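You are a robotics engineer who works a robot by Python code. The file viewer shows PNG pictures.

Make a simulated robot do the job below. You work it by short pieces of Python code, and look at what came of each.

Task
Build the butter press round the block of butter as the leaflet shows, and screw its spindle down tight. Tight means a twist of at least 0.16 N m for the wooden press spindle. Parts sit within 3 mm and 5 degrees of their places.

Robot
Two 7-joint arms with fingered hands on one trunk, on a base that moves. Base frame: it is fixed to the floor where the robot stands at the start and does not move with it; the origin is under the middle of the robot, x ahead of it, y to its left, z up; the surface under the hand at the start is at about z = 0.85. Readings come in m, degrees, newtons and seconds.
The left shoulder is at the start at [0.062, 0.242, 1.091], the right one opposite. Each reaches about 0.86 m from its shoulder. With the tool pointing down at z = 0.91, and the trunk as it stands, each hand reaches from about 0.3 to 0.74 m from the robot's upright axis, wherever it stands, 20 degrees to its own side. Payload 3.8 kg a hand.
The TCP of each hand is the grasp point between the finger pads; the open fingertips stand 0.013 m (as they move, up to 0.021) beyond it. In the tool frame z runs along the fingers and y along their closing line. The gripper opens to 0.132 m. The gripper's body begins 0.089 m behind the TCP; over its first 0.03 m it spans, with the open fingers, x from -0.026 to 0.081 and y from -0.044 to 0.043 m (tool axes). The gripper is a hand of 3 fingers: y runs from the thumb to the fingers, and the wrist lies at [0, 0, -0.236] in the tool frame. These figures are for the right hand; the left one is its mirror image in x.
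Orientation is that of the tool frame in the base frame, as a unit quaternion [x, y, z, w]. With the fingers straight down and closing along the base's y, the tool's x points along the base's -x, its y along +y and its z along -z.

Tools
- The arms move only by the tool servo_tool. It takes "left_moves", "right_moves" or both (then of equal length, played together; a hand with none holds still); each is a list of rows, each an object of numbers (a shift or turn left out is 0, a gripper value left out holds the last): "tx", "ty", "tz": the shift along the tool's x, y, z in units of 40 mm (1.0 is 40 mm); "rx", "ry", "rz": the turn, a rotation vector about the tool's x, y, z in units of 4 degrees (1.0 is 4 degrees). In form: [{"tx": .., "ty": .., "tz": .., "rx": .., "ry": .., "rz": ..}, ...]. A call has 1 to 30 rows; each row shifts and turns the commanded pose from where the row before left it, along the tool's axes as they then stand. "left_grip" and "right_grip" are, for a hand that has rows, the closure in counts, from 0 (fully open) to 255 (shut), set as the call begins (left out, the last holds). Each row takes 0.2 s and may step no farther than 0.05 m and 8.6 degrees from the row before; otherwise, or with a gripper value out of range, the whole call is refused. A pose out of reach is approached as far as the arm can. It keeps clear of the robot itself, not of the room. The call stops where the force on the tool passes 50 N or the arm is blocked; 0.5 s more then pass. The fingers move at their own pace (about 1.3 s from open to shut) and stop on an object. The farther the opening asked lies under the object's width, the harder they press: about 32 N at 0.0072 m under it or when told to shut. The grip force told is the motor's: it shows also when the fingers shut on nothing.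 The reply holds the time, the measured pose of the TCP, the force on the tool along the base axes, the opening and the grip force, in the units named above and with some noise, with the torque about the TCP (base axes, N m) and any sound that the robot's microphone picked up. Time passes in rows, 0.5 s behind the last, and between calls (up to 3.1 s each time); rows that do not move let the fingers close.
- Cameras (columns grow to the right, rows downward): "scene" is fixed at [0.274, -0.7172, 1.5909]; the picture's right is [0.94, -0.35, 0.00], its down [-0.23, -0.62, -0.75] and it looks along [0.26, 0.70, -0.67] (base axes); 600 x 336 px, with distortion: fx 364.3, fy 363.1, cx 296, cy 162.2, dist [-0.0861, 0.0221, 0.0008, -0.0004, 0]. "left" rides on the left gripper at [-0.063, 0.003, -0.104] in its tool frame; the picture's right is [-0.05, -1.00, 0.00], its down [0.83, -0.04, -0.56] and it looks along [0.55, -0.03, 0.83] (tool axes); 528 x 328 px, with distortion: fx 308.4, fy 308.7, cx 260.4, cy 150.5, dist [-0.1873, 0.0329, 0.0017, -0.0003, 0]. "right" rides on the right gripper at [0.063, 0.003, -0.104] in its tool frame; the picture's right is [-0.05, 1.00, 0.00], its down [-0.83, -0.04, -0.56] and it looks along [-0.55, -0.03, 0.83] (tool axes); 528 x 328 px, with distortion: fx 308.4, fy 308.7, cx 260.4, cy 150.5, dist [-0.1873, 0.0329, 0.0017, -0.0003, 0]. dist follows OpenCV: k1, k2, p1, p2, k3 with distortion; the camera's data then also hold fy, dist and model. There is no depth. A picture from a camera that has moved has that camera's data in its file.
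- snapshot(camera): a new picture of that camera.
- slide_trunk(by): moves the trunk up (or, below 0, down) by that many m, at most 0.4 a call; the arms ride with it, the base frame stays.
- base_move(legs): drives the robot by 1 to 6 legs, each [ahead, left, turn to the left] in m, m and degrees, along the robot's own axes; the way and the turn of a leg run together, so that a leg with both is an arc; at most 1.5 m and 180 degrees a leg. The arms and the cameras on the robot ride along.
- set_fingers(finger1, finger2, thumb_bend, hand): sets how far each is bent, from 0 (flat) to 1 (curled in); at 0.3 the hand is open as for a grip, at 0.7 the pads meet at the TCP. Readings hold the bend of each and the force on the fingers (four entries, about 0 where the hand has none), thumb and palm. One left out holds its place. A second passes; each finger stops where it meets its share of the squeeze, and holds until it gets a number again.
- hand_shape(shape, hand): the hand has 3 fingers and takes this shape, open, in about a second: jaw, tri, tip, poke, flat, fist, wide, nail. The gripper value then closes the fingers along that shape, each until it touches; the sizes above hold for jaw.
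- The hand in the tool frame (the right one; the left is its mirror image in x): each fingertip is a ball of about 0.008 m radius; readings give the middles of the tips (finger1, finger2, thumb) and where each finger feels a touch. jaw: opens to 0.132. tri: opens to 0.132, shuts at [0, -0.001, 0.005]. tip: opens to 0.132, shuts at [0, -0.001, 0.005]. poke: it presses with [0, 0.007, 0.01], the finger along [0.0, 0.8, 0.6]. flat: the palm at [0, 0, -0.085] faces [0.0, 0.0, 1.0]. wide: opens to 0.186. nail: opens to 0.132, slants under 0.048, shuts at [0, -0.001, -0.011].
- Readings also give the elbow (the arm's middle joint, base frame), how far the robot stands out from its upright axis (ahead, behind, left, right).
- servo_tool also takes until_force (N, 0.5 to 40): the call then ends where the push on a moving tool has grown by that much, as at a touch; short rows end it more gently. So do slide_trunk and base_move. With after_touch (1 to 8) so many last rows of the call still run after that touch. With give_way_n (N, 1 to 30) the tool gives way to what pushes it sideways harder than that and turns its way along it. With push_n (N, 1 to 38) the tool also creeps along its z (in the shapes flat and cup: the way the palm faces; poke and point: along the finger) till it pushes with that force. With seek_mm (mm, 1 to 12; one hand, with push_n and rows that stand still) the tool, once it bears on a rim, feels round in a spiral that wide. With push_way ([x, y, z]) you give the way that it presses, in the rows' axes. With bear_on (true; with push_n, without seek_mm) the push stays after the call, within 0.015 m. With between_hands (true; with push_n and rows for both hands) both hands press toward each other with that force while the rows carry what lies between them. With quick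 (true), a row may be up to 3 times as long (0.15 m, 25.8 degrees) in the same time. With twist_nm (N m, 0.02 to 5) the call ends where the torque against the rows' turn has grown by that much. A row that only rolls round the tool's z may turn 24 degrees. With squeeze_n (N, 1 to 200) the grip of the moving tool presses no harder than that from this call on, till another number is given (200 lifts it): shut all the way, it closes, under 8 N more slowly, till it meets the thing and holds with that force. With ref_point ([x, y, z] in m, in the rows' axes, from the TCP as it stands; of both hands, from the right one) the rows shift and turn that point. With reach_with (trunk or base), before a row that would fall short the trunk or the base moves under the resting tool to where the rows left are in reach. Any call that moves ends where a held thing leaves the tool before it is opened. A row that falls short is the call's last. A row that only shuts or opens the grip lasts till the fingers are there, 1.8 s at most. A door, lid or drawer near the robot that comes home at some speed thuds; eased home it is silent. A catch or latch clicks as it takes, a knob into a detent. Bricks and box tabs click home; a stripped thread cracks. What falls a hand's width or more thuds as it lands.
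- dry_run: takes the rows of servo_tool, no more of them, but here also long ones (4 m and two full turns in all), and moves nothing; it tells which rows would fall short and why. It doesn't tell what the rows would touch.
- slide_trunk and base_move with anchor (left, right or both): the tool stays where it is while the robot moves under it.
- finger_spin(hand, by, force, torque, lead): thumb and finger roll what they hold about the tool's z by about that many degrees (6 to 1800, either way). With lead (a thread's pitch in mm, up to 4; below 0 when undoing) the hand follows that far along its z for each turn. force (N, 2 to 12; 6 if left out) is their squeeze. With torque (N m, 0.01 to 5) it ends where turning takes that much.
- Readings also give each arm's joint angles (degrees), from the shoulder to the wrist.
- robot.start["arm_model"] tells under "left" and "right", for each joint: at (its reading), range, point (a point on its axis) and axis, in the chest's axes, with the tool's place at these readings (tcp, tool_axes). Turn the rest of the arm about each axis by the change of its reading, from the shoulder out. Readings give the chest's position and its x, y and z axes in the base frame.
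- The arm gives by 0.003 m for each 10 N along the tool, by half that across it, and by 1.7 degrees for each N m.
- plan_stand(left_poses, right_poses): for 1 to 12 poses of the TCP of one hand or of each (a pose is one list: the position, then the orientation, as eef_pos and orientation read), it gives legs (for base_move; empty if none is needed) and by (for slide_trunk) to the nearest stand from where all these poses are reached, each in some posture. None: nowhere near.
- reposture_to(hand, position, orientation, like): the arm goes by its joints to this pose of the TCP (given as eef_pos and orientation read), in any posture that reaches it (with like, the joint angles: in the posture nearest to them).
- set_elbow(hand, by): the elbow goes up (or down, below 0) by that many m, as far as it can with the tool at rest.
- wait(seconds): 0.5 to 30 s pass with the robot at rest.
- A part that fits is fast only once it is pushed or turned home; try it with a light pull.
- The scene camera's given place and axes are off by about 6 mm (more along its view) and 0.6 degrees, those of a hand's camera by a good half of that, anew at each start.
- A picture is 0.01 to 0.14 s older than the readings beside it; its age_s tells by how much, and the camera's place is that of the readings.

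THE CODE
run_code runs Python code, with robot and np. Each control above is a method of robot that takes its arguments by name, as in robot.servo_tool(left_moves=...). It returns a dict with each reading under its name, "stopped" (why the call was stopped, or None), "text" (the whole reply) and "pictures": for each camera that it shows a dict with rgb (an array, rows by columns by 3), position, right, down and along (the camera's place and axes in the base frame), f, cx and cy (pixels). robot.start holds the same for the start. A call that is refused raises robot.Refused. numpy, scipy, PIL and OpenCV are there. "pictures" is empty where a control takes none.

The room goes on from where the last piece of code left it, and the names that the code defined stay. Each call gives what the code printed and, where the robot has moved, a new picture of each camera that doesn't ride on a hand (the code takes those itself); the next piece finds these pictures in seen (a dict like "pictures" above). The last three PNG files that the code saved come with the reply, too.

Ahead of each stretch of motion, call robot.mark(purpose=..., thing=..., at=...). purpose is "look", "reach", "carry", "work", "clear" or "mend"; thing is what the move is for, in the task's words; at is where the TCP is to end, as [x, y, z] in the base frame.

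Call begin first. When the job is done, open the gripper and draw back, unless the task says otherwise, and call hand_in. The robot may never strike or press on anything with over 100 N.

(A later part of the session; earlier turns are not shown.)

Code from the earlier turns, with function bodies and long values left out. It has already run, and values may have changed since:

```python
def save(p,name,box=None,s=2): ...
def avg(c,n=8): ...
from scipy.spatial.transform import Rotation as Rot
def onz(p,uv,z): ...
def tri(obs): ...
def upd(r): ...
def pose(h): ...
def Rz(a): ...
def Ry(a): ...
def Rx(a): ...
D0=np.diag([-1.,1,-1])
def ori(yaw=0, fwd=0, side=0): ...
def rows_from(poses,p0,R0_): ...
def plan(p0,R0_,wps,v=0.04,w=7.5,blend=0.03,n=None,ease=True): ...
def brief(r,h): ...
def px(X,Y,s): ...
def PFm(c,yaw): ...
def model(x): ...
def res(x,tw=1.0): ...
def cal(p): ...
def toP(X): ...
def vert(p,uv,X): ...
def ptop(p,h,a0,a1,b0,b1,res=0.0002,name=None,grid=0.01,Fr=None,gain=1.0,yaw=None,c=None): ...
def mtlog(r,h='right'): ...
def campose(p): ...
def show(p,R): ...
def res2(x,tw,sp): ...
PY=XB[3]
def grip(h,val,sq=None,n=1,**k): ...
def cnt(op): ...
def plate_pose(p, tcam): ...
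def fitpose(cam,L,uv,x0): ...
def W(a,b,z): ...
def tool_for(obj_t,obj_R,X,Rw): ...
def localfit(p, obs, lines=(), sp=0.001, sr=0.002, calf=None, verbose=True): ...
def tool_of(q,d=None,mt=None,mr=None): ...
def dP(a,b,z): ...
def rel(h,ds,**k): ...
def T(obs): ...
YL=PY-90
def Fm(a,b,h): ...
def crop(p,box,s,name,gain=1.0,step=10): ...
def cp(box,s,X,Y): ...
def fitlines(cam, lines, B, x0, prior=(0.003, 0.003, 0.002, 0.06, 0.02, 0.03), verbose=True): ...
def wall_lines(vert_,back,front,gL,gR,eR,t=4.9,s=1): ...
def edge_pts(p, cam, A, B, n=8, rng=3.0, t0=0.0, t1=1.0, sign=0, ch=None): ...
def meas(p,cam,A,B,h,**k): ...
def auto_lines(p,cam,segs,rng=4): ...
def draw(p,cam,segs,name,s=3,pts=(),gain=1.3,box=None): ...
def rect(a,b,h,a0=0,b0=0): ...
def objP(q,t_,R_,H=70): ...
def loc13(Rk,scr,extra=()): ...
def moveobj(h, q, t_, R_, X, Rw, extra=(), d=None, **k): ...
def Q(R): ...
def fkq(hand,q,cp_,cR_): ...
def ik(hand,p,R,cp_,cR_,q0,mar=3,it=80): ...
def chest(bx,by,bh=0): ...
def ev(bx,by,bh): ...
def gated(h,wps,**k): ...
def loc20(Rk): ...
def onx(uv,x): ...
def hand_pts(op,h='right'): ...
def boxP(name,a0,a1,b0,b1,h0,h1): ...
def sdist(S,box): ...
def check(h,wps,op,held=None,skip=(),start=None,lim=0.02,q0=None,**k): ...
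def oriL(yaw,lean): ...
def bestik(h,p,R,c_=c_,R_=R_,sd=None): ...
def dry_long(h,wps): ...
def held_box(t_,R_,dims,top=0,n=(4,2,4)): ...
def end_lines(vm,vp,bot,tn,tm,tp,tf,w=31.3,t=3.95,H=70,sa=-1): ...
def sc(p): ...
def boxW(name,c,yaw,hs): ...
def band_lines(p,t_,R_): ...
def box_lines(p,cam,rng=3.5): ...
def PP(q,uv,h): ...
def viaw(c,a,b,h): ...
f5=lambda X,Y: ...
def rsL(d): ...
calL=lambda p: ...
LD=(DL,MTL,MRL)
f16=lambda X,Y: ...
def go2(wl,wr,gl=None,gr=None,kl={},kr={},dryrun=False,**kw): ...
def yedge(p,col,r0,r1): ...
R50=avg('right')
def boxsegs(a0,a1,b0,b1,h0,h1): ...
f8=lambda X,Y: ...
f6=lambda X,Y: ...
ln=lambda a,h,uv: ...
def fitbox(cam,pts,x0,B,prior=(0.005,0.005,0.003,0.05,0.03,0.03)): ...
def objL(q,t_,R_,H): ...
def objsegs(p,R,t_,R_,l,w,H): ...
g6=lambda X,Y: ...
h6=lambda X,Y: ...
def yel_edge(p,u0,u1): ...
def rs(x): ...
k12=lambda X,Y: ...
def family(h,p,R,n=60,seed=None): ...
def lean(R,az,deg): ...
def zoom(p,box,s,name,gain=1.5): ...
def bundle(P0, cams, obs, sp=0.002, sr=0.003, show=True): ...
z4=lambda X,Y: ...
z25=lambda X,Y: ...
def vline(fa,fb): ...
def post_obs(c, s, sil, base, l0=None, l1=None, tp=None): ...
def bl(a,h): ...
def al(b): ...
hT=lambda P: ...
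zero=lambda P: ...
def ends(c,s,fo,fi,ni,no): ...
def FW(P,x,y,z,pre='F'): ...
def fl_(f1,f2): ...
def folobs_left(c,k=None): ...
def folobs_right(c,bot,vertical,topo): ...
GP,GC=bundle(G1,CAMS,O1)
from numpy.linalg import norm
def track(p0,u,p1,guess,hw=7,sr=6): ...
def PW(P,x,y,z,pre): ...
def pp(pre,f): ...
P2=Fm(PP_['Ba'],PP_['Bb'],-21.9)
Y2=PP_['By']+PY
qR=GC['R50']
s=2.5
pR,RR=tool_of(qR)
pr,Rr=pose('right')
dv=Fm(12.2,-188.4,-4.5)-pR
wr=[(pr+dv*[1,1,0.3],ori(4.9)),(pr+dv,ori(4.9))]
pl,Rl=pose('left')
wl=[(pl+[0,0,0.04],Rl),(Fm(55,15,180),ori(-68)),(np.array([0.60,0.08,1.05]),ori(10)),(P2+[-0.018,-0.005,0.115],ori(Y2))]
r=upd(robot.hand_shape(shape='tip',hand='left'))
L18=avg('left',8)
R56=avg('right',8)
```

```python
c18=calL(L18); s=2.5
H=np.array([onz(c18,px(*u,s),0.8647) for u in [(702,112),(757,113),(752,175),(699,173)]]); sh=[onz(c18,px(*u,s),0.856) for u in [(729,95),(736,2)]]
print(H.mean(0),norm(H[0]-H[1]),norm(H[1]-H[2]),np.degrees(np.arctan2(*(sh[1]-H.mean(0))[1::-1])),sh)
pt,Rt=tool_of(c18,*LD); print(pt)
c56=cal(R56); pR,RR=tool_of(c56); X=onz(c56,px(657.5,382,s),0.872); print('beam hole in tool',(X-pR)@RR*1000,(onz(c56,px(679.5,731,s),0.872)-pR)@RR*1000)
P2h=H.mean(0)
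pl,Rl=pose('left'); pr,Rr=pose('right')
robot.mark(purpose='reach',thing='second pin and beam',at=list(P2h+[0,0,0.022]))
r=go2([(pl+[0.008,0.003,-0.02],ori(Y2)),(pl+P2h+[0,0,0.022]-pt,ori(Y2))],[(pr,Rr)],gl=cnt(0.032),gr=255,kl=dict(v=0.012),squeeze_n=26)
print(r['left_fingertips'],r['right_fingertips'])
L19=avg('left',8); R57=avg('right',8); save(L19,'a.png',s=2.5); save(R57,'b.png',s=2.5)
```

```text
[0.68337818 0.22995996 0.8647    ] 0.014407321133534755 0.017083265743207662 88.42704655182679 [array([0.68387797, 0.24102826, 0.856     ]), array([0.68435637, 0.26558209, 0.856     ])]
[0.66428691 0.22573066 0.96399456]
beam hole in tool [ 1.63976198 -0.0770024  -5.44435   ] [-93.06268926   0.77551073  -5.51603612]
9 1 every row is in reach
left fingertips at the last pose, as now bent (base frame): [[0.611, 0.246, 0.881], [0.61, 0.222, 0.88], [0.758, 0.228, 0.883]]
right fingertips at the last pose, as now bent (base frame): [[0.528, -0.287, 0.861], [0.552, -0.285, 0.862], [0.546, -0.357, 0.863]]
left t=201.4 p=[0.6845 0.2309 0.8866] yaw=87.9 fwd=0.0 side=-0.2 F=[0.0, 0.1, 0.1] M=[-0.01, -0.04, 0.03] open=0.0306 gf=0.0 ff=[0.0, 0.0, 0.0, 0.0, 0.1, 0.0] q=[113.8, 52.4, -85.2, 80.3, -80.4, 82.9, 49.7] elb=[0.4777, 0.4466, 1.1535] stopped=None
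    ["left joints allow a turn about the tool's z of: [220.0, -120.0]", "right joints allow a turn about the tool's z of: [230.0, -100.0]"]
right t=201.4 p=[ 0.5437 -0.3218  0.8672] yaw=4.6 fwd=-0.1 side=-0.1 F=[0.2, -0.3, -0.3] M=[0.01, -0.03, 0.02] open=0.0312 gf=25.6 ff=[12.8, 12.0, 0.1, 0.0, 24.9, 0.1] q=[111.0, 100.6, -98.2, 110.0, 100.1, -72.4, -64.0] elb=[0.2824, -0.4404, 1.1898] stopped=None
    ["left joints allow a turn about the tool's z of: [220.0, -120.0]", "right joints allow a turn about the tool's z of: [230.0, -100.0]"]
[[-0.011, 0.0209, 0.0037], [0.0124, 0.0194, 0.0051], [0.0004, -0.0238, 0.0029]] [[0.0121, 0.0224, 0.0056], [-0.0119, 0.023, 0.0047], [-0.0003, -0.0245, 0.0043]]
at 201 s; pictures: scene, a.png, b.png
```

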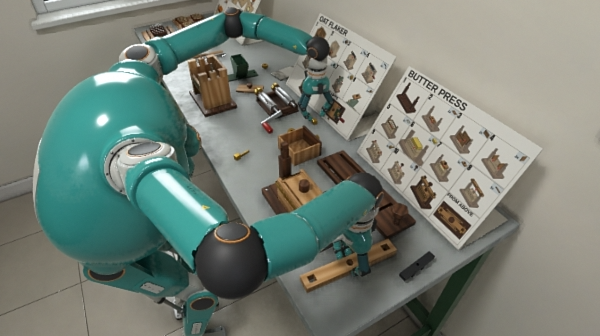

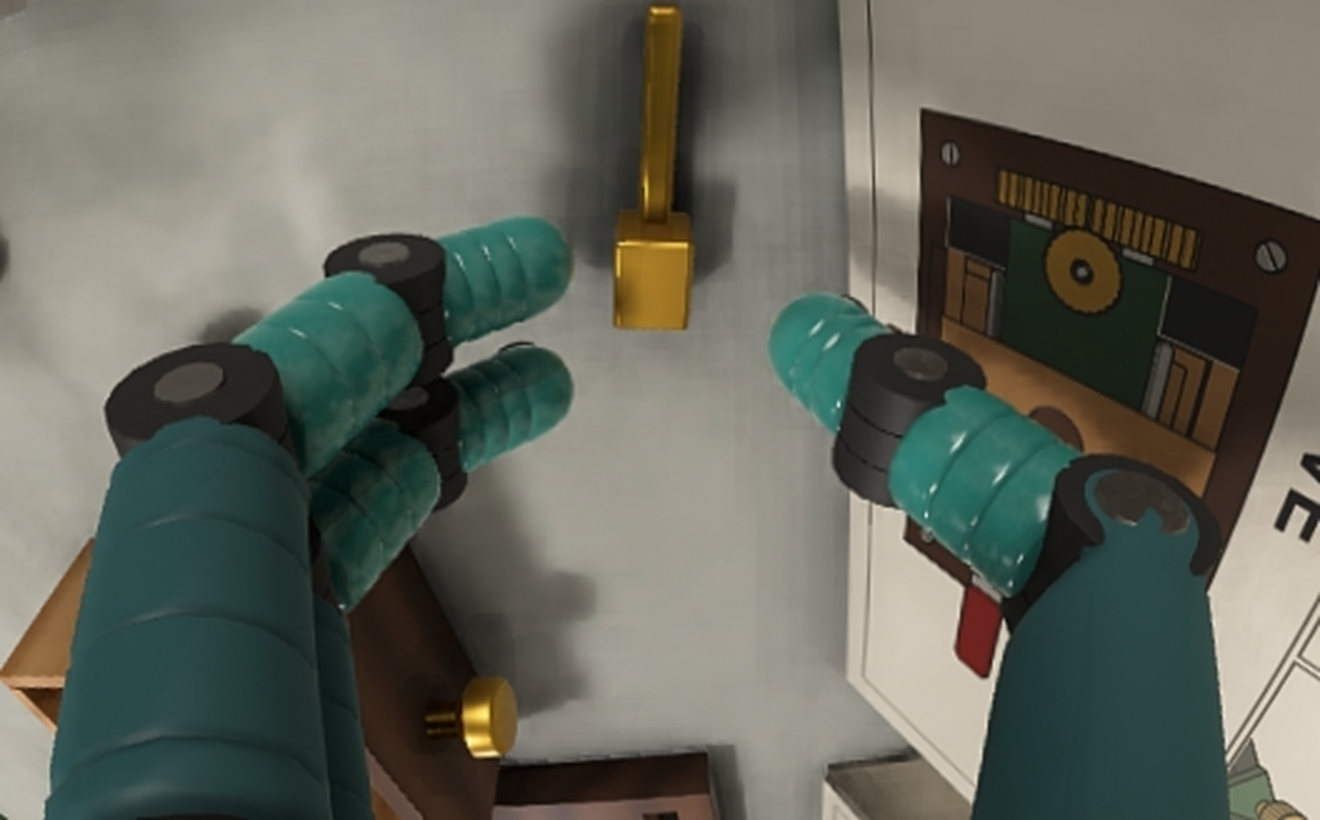

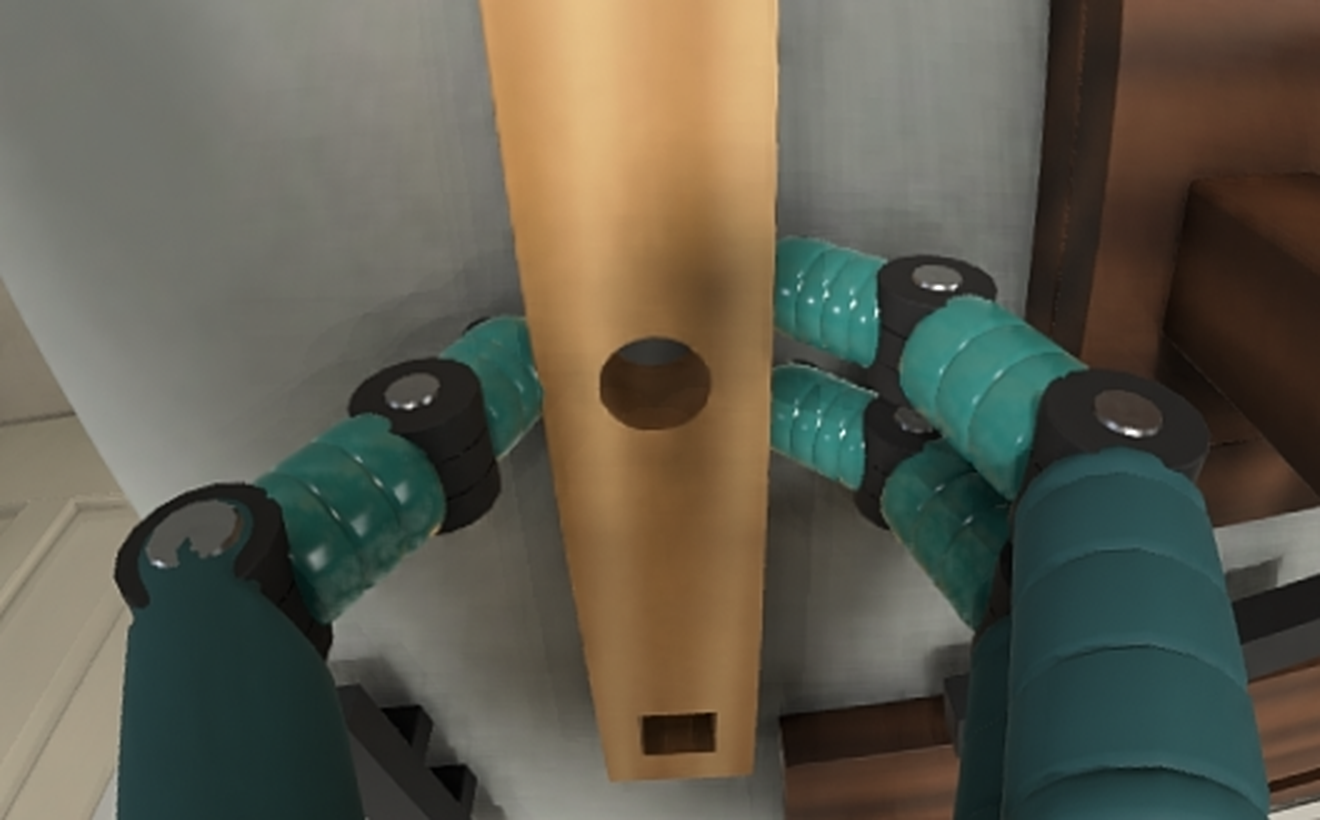

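```python
c19=calL(L19); zJ=zoom(L19,(235,0,290,140),7,'a.png',gain=1.2)
print(tri([(c19,px(688,329,2.5)),(c18,px(752,175,2.5))]),tri([(c19,px(614,328,2.5)),(c18,px(699,173,2.5))]))
pt,Rt=tool_of(c19,*LD); print(pt,Rot.from_matrix(Rt@D0).as_euler('ZYX',degrees=True))
H=np.array([onz(c19,px(*u,s),0.8647) for u in [(615,242),(694,243),(689,330),(613,328)]]); tp=onz(c19,px(664,8,2.5),0.8563)
print((H.mean(0)-pt)@Rt*1000,(tp-pt)@Rt*1000,norm(H[0]-H[1]),norm(H[1]-H[2]),np.degrees(np.arctan2(*(tp-H.mean(0))[1::-1])))
```

```text
(array([0.69094205, 0.22043755, 0.86177717]), [array([0., 0.]), array([-0., -0.])]) (array([0.67660157, 0.22033377, 0.86127873]), [array([-0.5, -0.2]), array([0.4, 0.2])])
[0.68450249 0.2306417  0.88673232] [ 8.80364853e+01 -6.92310056e-02 -2.01136096e-01]
[-0.10165906  0.55015752 22.03110812] [-47.04464452   1.04820794  30.48555798] 0.013768817680665782 0.01758353775860204 88.6047104882059
at 201 s; pictures: a.png
```

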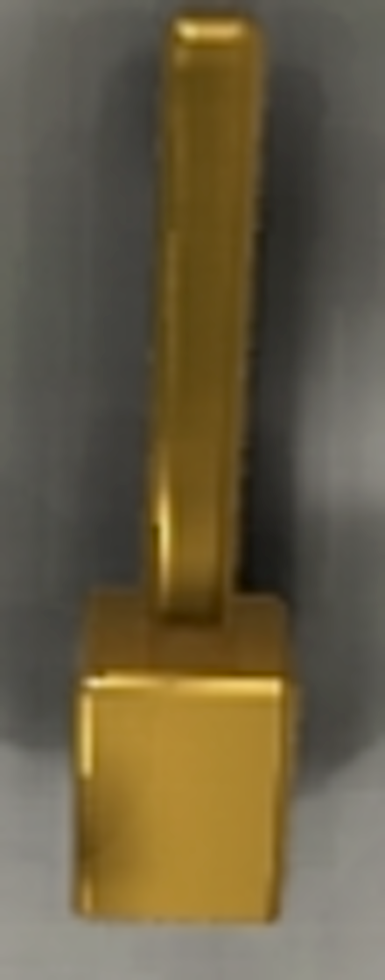

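```python
pl,Rl=pose('left'); RT=Rz(0.55)@Rl
ps=plan(pl,Rl,[(pl+Rl[:,1]*0.0017+[0,0,-0.018],RT)],v=0.005,ease=False); rows=rows_from(ps,pl,Rl)+[dict(tz=0.001/0.04)]*7+[dict(tz=-0.0013/0.04)]
robot.mark(purpose='reach',thing='second pin',at=list(pl+[0,0,-0.021]))
r=upd(robot.servo_tool(left_moves=rows,until_force=1.5,after_touch=1)); brief(r,'left')
```

```text
left t=204.4 p=[0.6813 0.2313 0.866 ] yaw=88.5 fwd=-0.1 side=-0.1 F=[0.2, -0.3, 0.2] M=[0.04, -0.01, -0.01] open=0.0321 gf=0.1 ff=[0.1, 0.0, 0.0, 0.0, 0.0, 0.0] q=[112.4, 51.9, -87.1, 80.6, -80.9, 80.1, 50.5] elb=[0.4809, 0.4458, 1.1449] stopped=None
    ["left joints allow a turn about the tool's z of: [220.0, -120.0]", 'a touch in row 10; it went on from row 12']
at 204 s; pictures: scene
```

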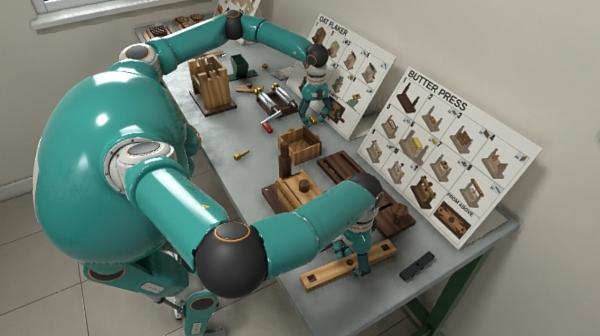

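```python
r=grip('left',255,sq=14,n=4)
L20=avg('left',8); save(L20,'a.png',(150,0,400,220),4)
```

```text
left t=206.2 p=[0.6814 0.2313 0.866 ] yaw=88.5 fwd=-0.1 side=-0.2 F=[-0.6, 0.5, 0.0] M=[-0.02, 0.03, 0.02] open=0.01 gf=10.4 ff=[4.2, 4.3, 0.1, 0.0, 8.3, 0.0] q=[112.4, 51.9, -87.1, 80.7, -81.0, 80.1, 50.5] elb=[0.4809, 0.4458, 1.1449] stopped=None
    ["left joints allow a turn about the tool's z of: [220.0, -120.0]"]
   tips [[-0.0119, 0.0124, 0.0054], [0.0122, 0.0125, 0.0054], [0.0001, -0.013, 0.0042]]
at 206 s; pictures: scene, a.png
```

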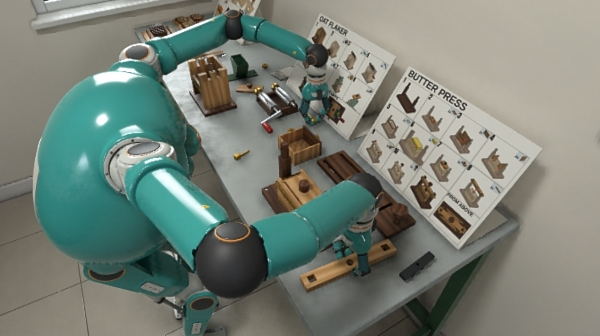

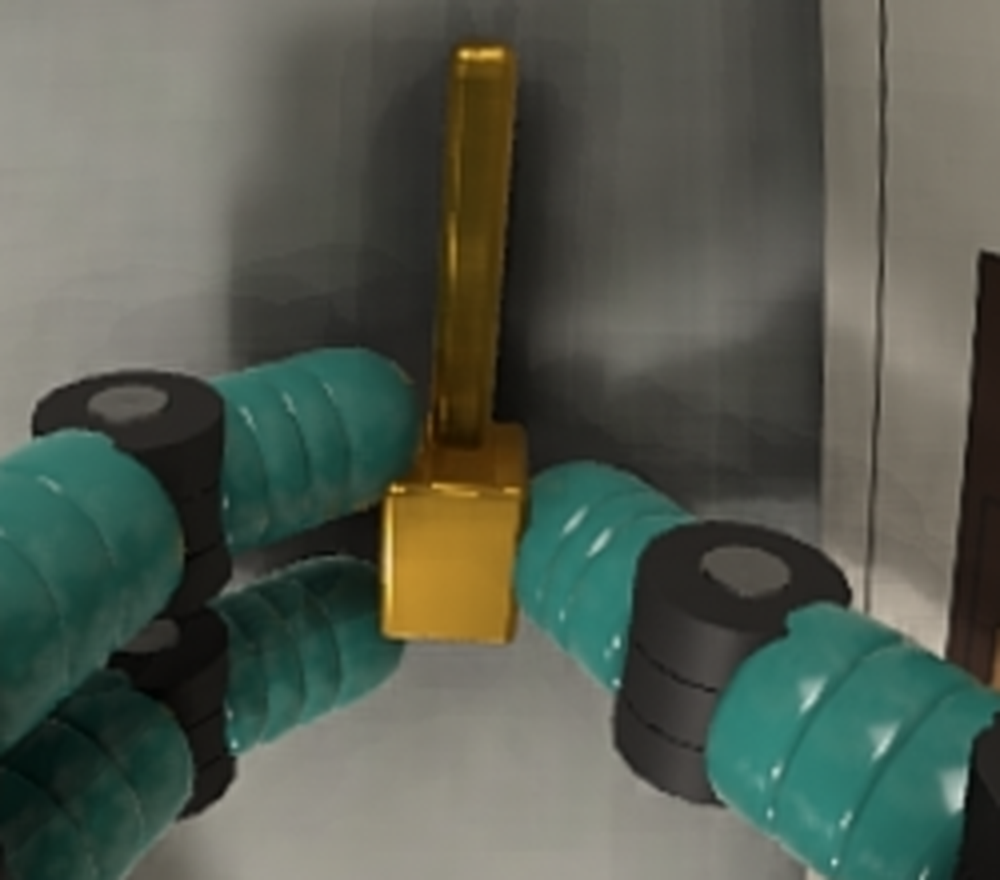

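```python
pl,Rl=pose('left'); pr,Rr=pose('right')
hbm=held_box(np.array([0.0016,0,-0.0054]),D0.T,(240,36,22),n=(15,3,2))
wr=[(pr+[0,0,0.02],Rr),(Fm(10,-190,150),ori(2)),(Fm(8,-165,200),ori(-15)),(Fm(2,-30,203),ori(-72)),(Fm(0,-1.6,196),ori(YL)),(Fm(0,-1.6,180),ori(YL))]
wl=[(pl+[-0.003,0,0.03],Rl),(pl+[-0.04,-0.02,0.13],Rl),(Fm(60,215,205),ori(86)),(Fm(15,185,200),ori(82))]
check('right',wr,0.034,held=hbm,lim=0.03); check('left',wl,0.012,lim=0.03)
go2(wl,wr,kl=dict(v=0.022),kr=dict(v=0.022,w=6),dryrun=True)
```

```text
ik err 0.3 q [138.  86. -88. 119. 119. -94.  52.] | rack-held 6@0.00, table-held 12@0.00, tenonL-held 12@0.98, tenonR-held 12@0.98, table-f2 17@0.00, table-f1 17@0.00, table-th 17@0.00, postR-f1 23@0.00, tenonR-f1 27@0.10, postR-f2 28@0.00, base-f1 29@0.00
ik err 0.2 q [139.  40. -76.  98. -61.  93.  82.] | table-f1 14@0.00, table-f2 14@0.00, table-th 14@0.00, flaker-upper 57@0.00
19 23 every row is in reach
left fingertips at the last pose, as now bent (base frame): [[0.474, 0.061, 1.067], [0.471, 0.037, 1.067], [0.497, 0.046, 1.068]]
right fingertips at the last pose, as now bent (base frame): [[0.521, -0.123, 1.047], [0.525, -0.146, 1.047], [0.477, -0.142, 1.048]]
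at 206 s; pictures: scene
```

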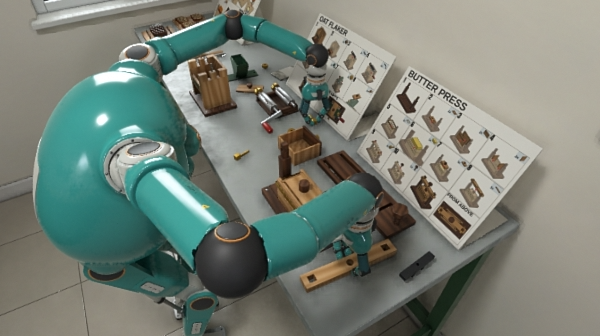

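```python
robot.mark(purpose='carry',thing='beam and second pin',at=list(Fm(0,-1.6,180)))
r=go2(wl,wr,kl=dict(v=0.022),kr=dict(v=0.022,w=6))
L21=avg('left',10); R58=avg('right',10); save(L21,'a.png',s=2.5); save(R58,'b.png',s=2.5)
```

```text
19 23 every row is in reach
left fingertips at the last pose, as now bent (base frame): [[0.474, 0.061, 1.067], [0.471, 0.037, 1.067], [0.497, 0.046, 1.068]]
right fingertips at the last pose, as now bent (base frame): [[0.521, -0.123, 1.047], [0.525, -0.146, 1.047], [0.477, -0.142, 1.048]]
left t=211.3 p=[0.4842 0.0479 1.0709] yaw=82.0 fwd=-0.2 side=0.1 F=[0.3, 0.5, -0.9] M=[0.01, 0.0, 0.01] open=0.0095 gf=12.7 ff=[5.6, 5.6, 0.0, 0.0, 10.8, 0.1] q=[139.3, 39.7, -75.7, 97.9, -60.8, 93.0, 82.3] elb=[0.4568, 0.3455, 1.278] stopped=None
    ["left joints allow a turn about the tool's z of: [260.0, -110.0]", "right joints allow a turn about the tool's z of: [120.0, -230.0]"]
right t=211.3 p=[ 0.5008 -0.1371  1.0522] yaw=-79.9 fwd=0.1 side=0.2 F=[0.4, -0.3, -1.4] M=[0.0, 0.0, -0.02] open=0.0312 gf=26.2 ff=[12.8, 12.2, 0.0, 0.1, 24.9, 0.0] q=[138.4, 86.2, -87.9, 119.6, 119.0, -93.8, 52.3] elb=[0.3398, -0.3838, 1.2554] stopped=None
    ["left joints allow a turn about the tool's z of: [260.0, -110.0]", "right joints allow a turn about the tool's z of: [120.0, -230.0]"]
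at 211 s; pictures: scene, a.png, b.png
```

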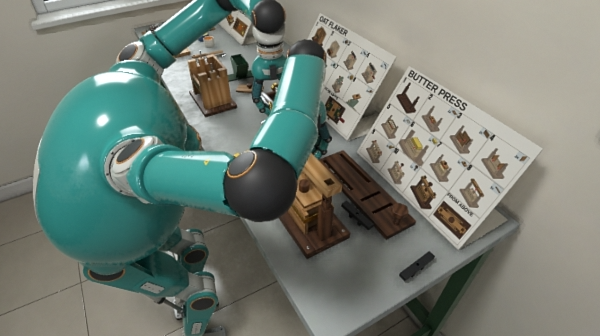

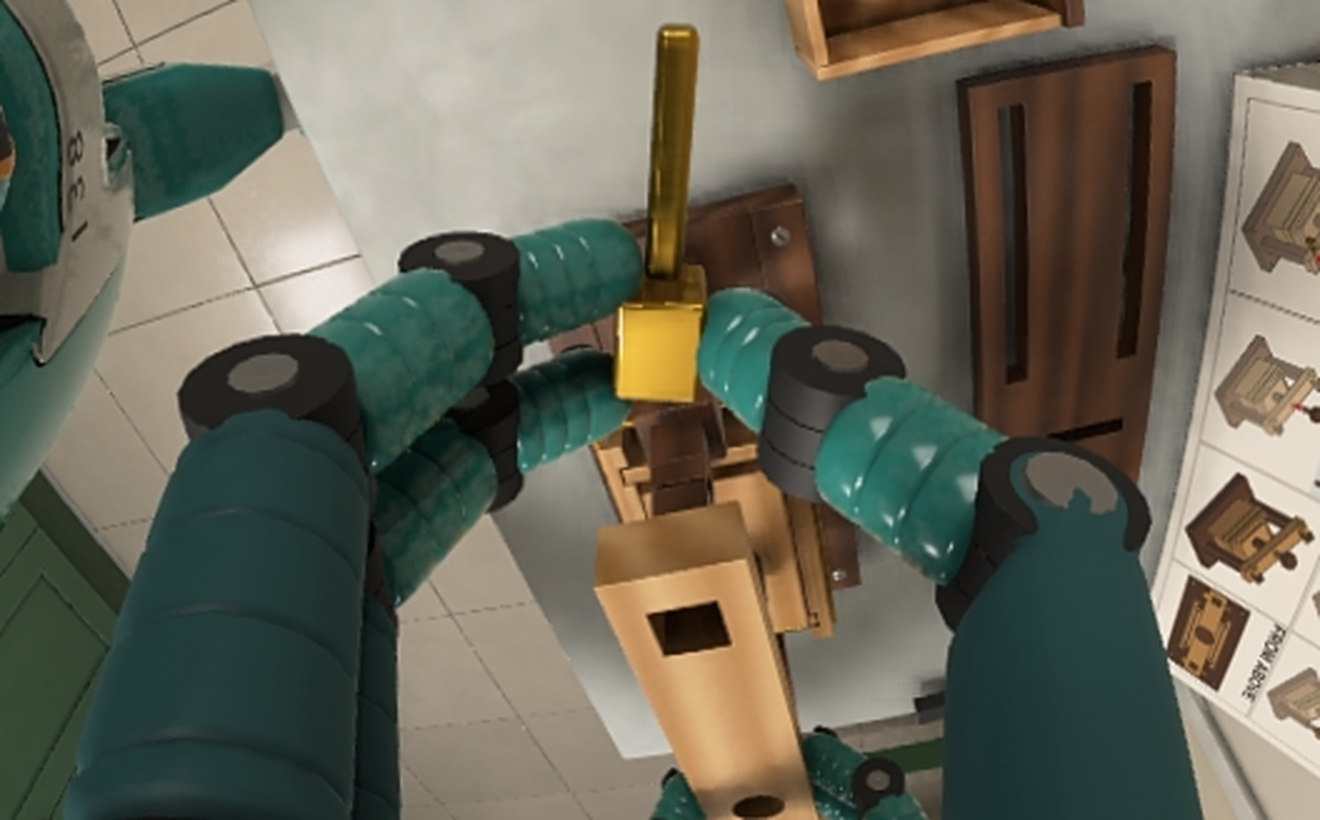

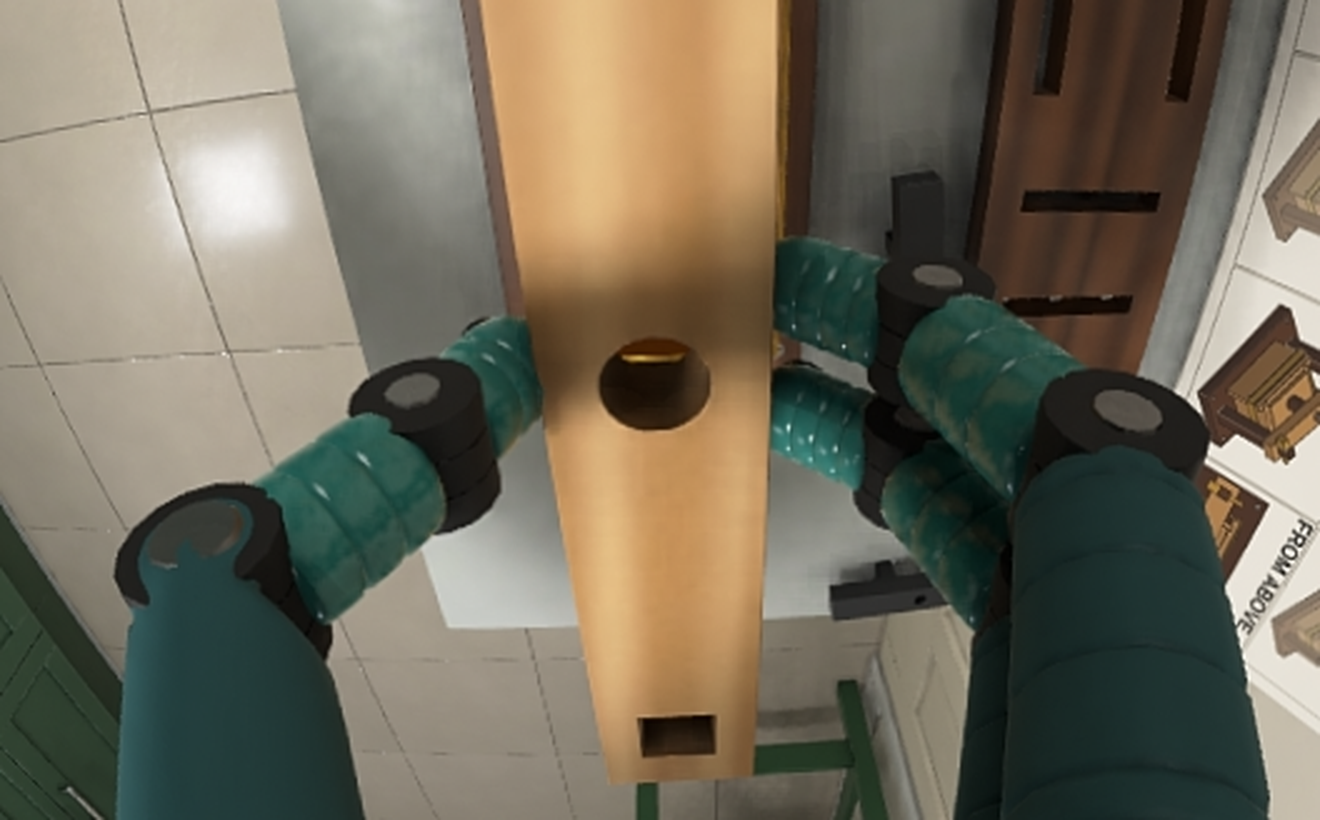

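```python
zK=zoom(L21,(228,150,352,328),6,'a.png',gain=1.4)
zL=zoom(L21,(240,0,480,190),5,'b.png',gain=1.4)
zM=zoom(R58,(170,0,500,160),4,'c.png',gain=1.5)
```

```text
at 211 s; pictures: a.png, b.png, c.png
```

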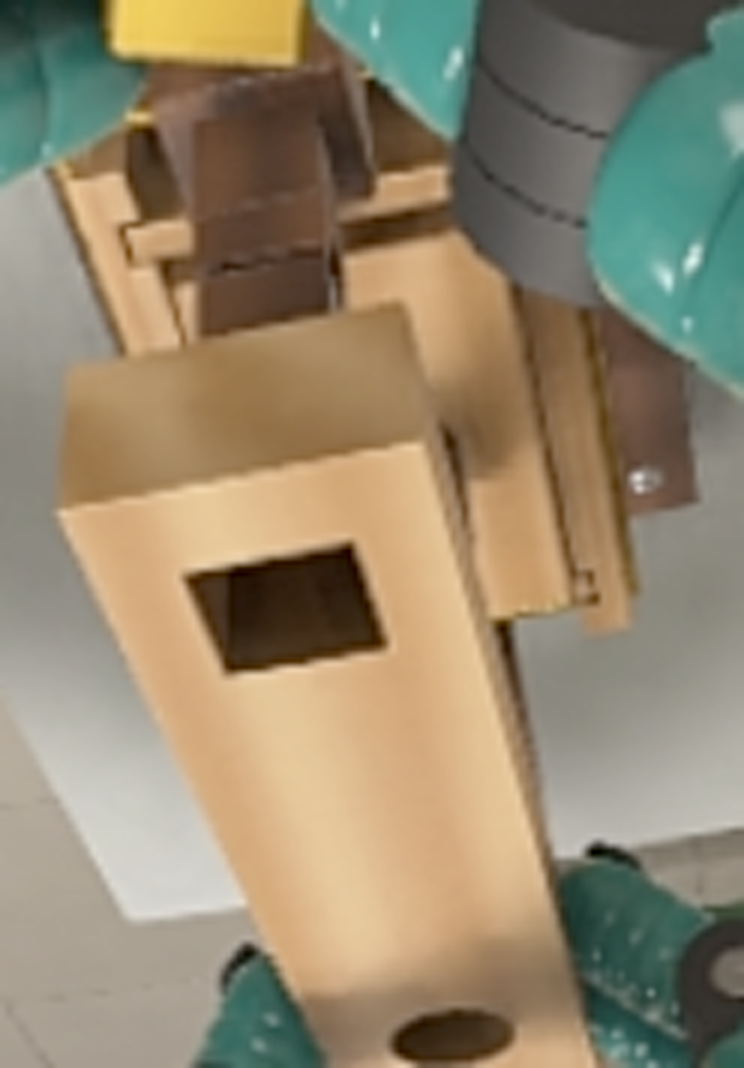

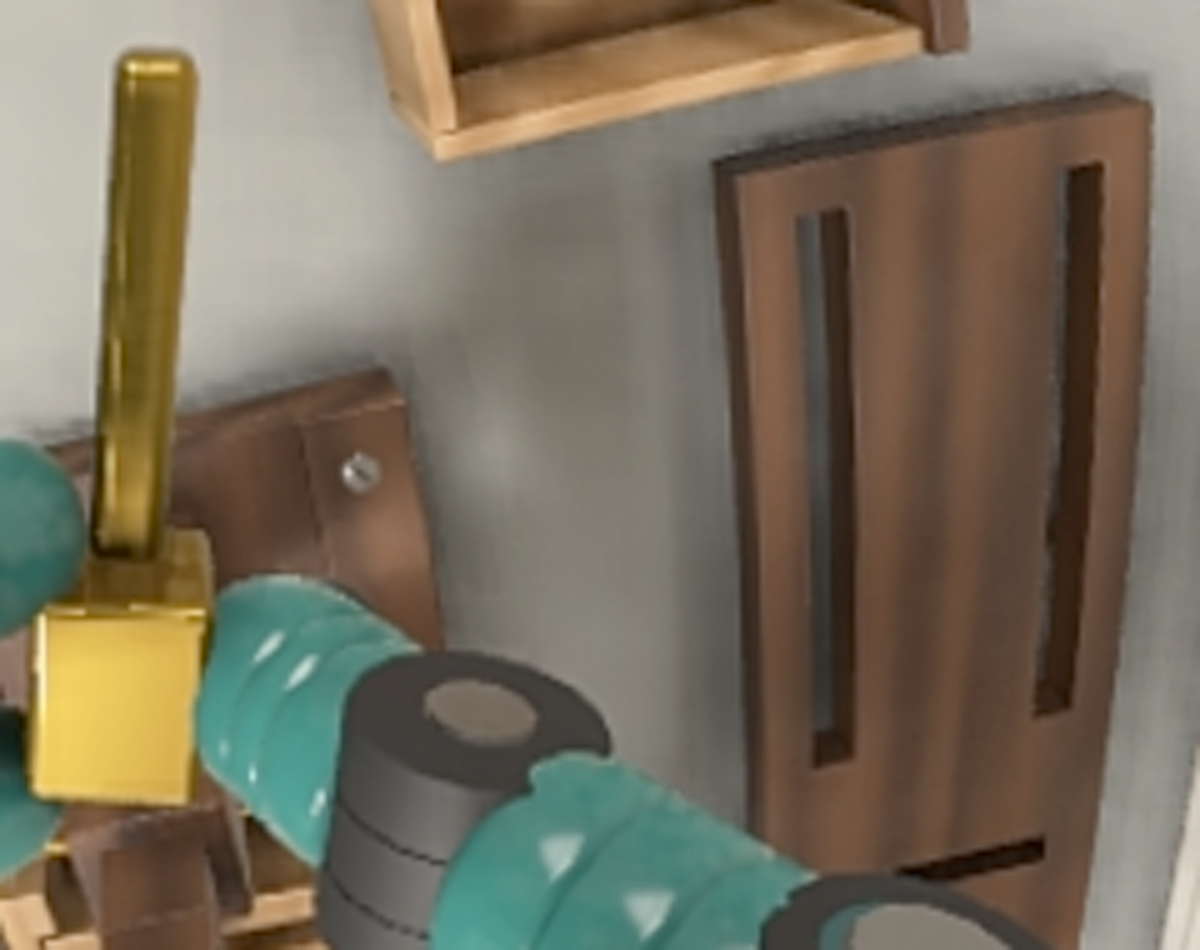

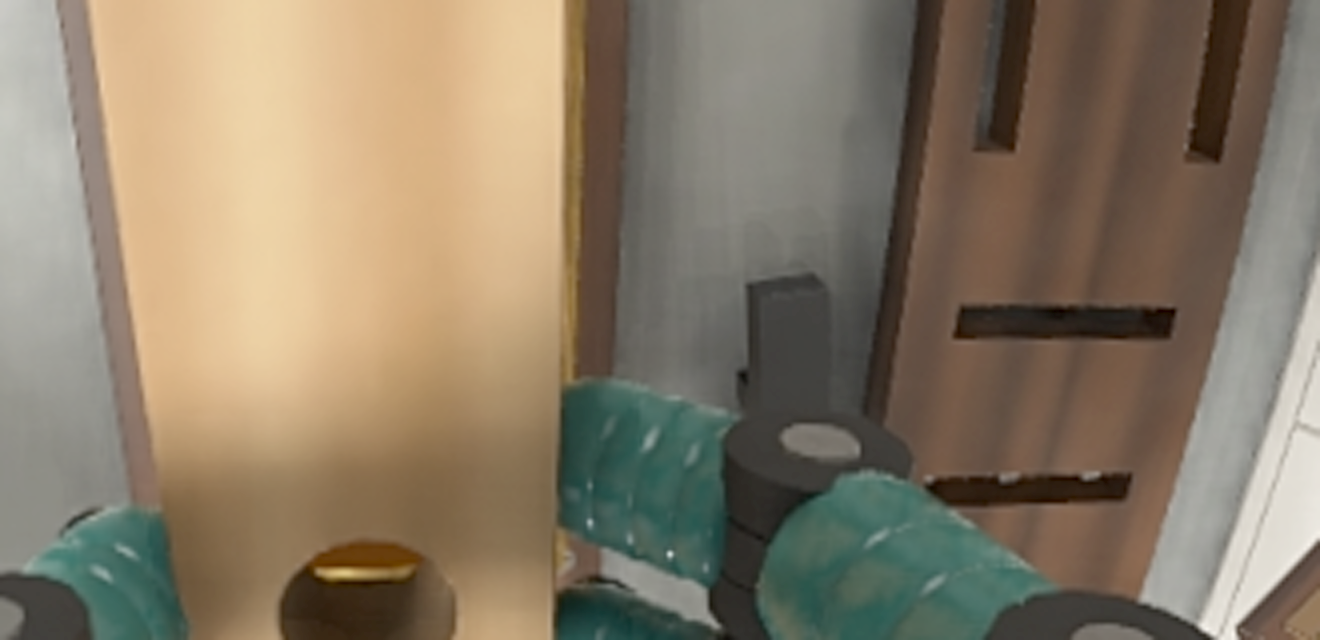

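```python
zN=zoom(R58,(228,270,318,328),11,'a.png',gain=1.2); zO=zoom(R58,(205,120,325,185),9,'b.png',gain=1.3)
zR=zoom(L21,(228,150,310,215),13,'c.png',gain=1.8)
```

```text
at 211 s; pictures: a.png, b.png, c.png
```

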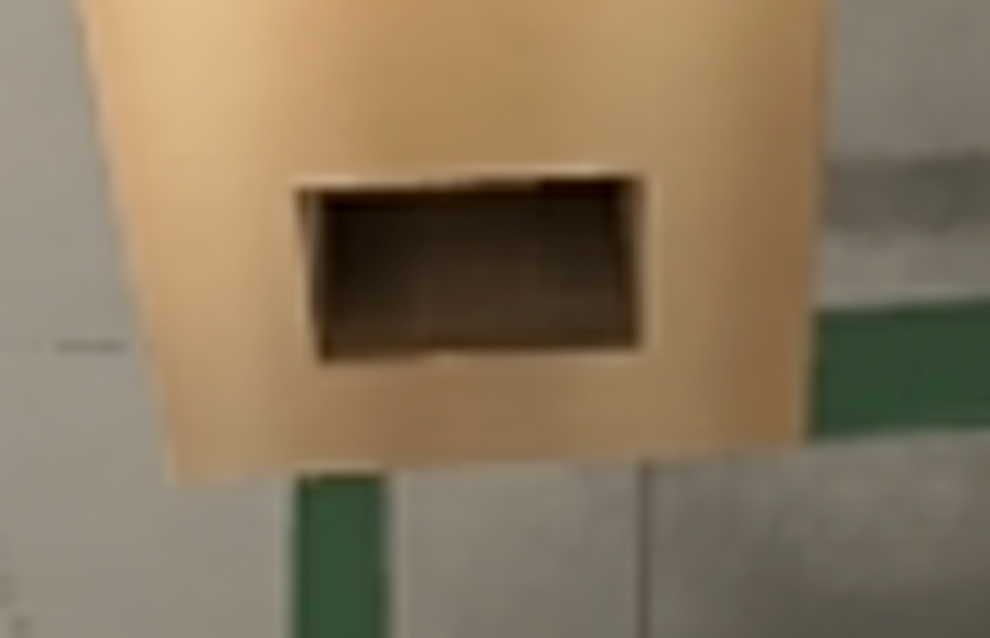

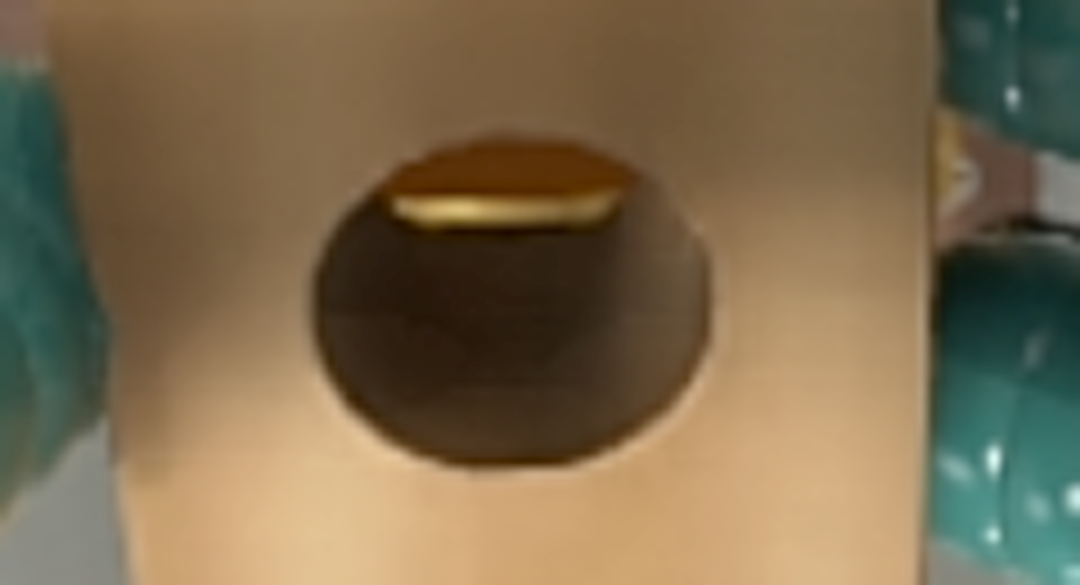

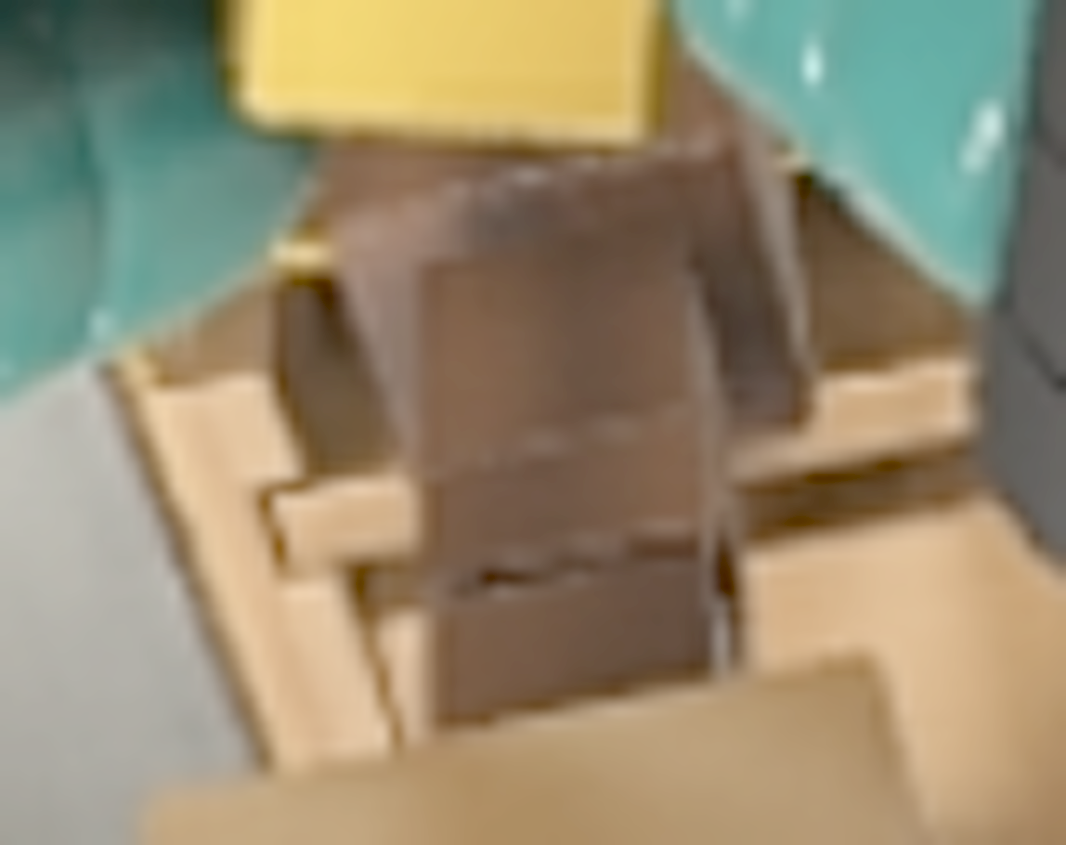

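```python
GG={k:(GP[k],0.15) for k in ('pw','pb','hs','tw','h0','h1','ht','hT','ao','ai','bo','s1a','s1b','s2a','s2b')}; GG['sh']=(GP['sh'],0.7); GG['s1a']=(GP['s1a'],0.6); GG['s2a']=(GP['s2a'],0.6); GG['pb']=(GP['pb'],0.3)
def BP(f): return lambda P:FW(P,*f(P),pre='B')
def BLn(f1,f2): return lambda P:[FW(P,*f1(P),pre='B'),FW(P,*f2(P),pre='B')]
side=lambda sg:BLn(lambda P:(sg*P['w'],-50,0),lambda P:(sg*P['w'],50,0))
def L21_static(c):
    o=[(c,lambda P:(50,107.8,0.6),zL(360,471)),(c,lambda P:(50,-107.8,0.6),zK(645,481)),(c,lambda P:(61.1,-120.7,0),zK(699,502),.8),(c,lambda P:(61.1,120.7,0),zL(405,397),1),
     (c,lambda P:(P['s2a'],P['s2b'],P['sh']),zL(813,770)),(c,lambda P:(P['s1a'],P['s1b'],P['sh']),zL(852,762)),
     (c,lambda P:(P['ao'],-P['bo'],P['hT']),zK(632,628),.7),(c,lambda P:(P['ai'],-P['bo'],P['hT']),zK(586,635),.7),(c,lambda P:(-P['ai'],P['bo'],P['hT']),zR(268,372),.7)]
    o+=[(c,lambda P,sa=sa,hk=hk:(sa*P['tw'],P['pb']+P['tw'],P[hk]),zR(*u),.6) for sa,hk,u in ((-1,'hs',(420,268)),(1,'hs',(688,222)),(-1,'h0',(428,482)),(1,'h0',(700,405)),(-1,'h1',(432,603)),(1,'h1',(710,535)))]
    o+=[(c,vline(lambda P:-P['tw'],lambda P:P['pb']+P['tw']),zR(434,720)),(c,vline(lambda P:P['tw'],lambda P:P['pb']-P['tw']),zR(745,650))]
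    o+=[(c,lambda P,sa=sa,sb=sb:(sa*P['pw'],P['pb']+sb*P['pw'],P['hs']),zR(*u),1.2) for sa,sb,u in ((-1,1,(335,228)),(1,1,(738,135)),(1,-1,(812,415)))]
    return o
def beam_left(c,z,pts,sides):
    fs=[lambda P:(-P['w'],P['l'],0),lambda P:(P['w'],P['l'],0),lambda P:(-P['w'],P['l'],-P['T']),lambda P:(P['w'],P['l'],-P['T']),lambda P:(-P['s'],P['pb']+P['s'],0),lambda P:(P['s'],P['pb']+P['s'],0),lambda P:(P['s'],P['pb']-P['s'],0),lambda P:(-P['s'],P['pb']-P['s'],0),lambda P:(0,0,0)]
    return [(c,BP(f),z(*u)) for f,u in zip(fs,pts) if u]+[(c,side(sg),z(*u)) for sg,u in sides]
def beam_right(c):
    o=[(c,BP(f),zN(*u),.4) for f,u in ((lambda P:(-P['s'],-P['pb']+P['s'],0),(296,188)),(lambda P:(P['s'],-P['pb']+P['s'],0),(645,174)),(lambda P:(P['s'],-P['pb']-P['s'],0),(642,349)),(lambda P:(-P['s'],-P['pb']-P['s'],0),(318,363)),(lambda P:(-P['w'],-P['l'],0),(172,486)),(lambda P:(P['w'],-P['l'],0),(808,440)))]
    o+=[(c,side(-1),u) for u in (zM(88,10),zM(158,490),zN(80,10))]+[(c,side(1),u) for u in (zM(566,10),zM(560,370),zN(829,10))]
    o+=[(c,BLn(lambda P,sg=sg:(sg*P['r'],-9,0),lambda P,sg=sg:(sg*P['r'],9,0)),u,.4) for sg,u in ((-1,zO(311,310)),(1,zO(714,295)))]+[(c,BLn(lambda P,sg=sg:(-9,sg*P['r'],0),lambda P,sg=sg:(9,sg*P['r'],0)),u,.4) for sg,u in ((1,zO(515,131)),(-1,zO(520,472)))]
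    return o
OB=L21_static('L')+beam_left('L',zK,[(59,512),(428,441),(68,368),(405,301),(183,575),(355,541),(389,649),(226,676),(453,1036)],[(-1,(250,910)),(1,(590,1050))])+beam_right('R')
OB+=[('R',bl(lambda P:-61.1,zero),u,.7) for u in (zM(57,10),zM(130,490))]+[('R',bl(lambda P:61.1,zero),u,.7) for u in (zM(627,10),zM(613,370))]+[('R',lambda P:(P['s2a'],P['s2b'],P['sh']),zM(973,150)),('R',lambda P:(P['s1a'],P['s1b'],P['sh']),zM(1016,152)),('R',lambda P:[(-9,-70.3,60),(9,-70.3,60)],zO(510,198),1.2)]
GB=dict(GG); GB.update(Ba=(0,5),Bb=(0,5),Bh=(185,3),By=(0,2),Bp=(0,2),Br=(0,2),w=(18,1),l=(119,2),T=(22,2),s=(8.5,1),r=(8.3,1))
PB,CB=bundle(GB,dict(L=calL(L21),R=cal(R58)),OB)
for sg in (1,-1): print('hole foot',FW(PB,0,sg*PB['pb'],-PB['T'],'B').round(2))
```

```text
pw=12.39±0.14, pb=96.72±0.27, hs=108.21±0.15, tw=7.70±0.11, h0=127.27±0.15, h1=137.47±0.15, ht=151.35±0.15, hT=69.71±0.15, ao=37.63±0.15, ai=28.23±0.15, bo=69.33±0.15, s1a=159.17±0.47, s1b=-0.53±0.15, s2a=148.43±0.42, s2b=-0.64±0.15, sh=-4.76±0.56, Ba=0.42±0.31, Bb=-0.37±0.89, Bh=182.23±0.76, By=0.44±0.13, Bp=0.51±0.40, Br=-0.42±0.21, w=17.88±0.14, l=117.36±0.43, T=19.60±0.46, s=8.72±0.09, r=8.54±0.10
L [-2.2 -1.6 -1.3] [ 0.28  0.25 -0.23] [0.60.2] [0.5-0.5] [-0.3-0.1] [-0.11.2] [-0.20.1] [0.1-0.1] [0.1-0.6] [0.1-0.3] [0.50.1] [0.40.1] [-0.9-0.4] [-0.1-0.5] [-0.41.2] [-0.4-0.4] [-0.30.6] [-0.4] [0.8] [-0.4-0.3] [-0.10.2] [0.62.8] [-0.20.1] [-0.40.2] [-0.20.1] [-0.-0.3] [0.-0.2] [0.20.1] [0.3-0.2] [0.20.2] [-0.2-0.] [-0.1] [-0.3]
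R [ 1.5  0.2 -2.2] [0.01 0.11 0.11] [0.10.2] [-0.3-0.3] [0.1-0.] [0.10.3] [-0.1-0.5] [-0.30.5] [0.] [-0.1] [-0.1] [0.2] [-0.3] [-0.2] [0.1] [-0.1] [-0.1] [0.2] [-0.6] [-0.4] [-0.1] [-0.] [0.20.1] [-0.5-0.2] [-0.1]
hole foot [ -0.51  96.2  161.92]
hole foot [  1.   -97.22 163.34]
at 211 s; pictures: none, as the robot has not moved
```

```python
dR=Rz(PY)@Rz(-0.44)@Ry(-0.3)@Rx(0.4)@Rz(PY).T
robot.mark(purpose='carry',thing='beam',at=list(Fm(0,-1.6,125.5)))
r=rel('right',[(dP(-0.3,0.45,-7),dR),dP(0,0,-12)],v=0.003,blend=0.001,ease=False,until_force=3)
L22=avg('left',10); R59=avg('right',10); zoom(L22,(228,150,352,328),6,'a.png',gain=1.4); save(R59,'b.png',s=2.5)
```

```text
right t=213.2 p=[ 0.5012 -0.1366  1.0326] yaw=-80.4 fwd=-0.3 side=0.3 F=[0.7, -0.9, -0.8] M=[0.02, 0.03, 0.0] open=0.0312 gf=26.0 ff=[12.2, 13.0, 0.0, 0.0, 25.0, 0.1] q=[136.2, 87.0, -88.3, 121.7, 117.1, -91.0, 53.2] elb=[0.3401, -0.392, 1.2477] stopped=None
    ["right joints allow a turn about the tool's z of: [120.0, -230.0]"]
at 213 s; pictures: scene, a.png, b.png
```

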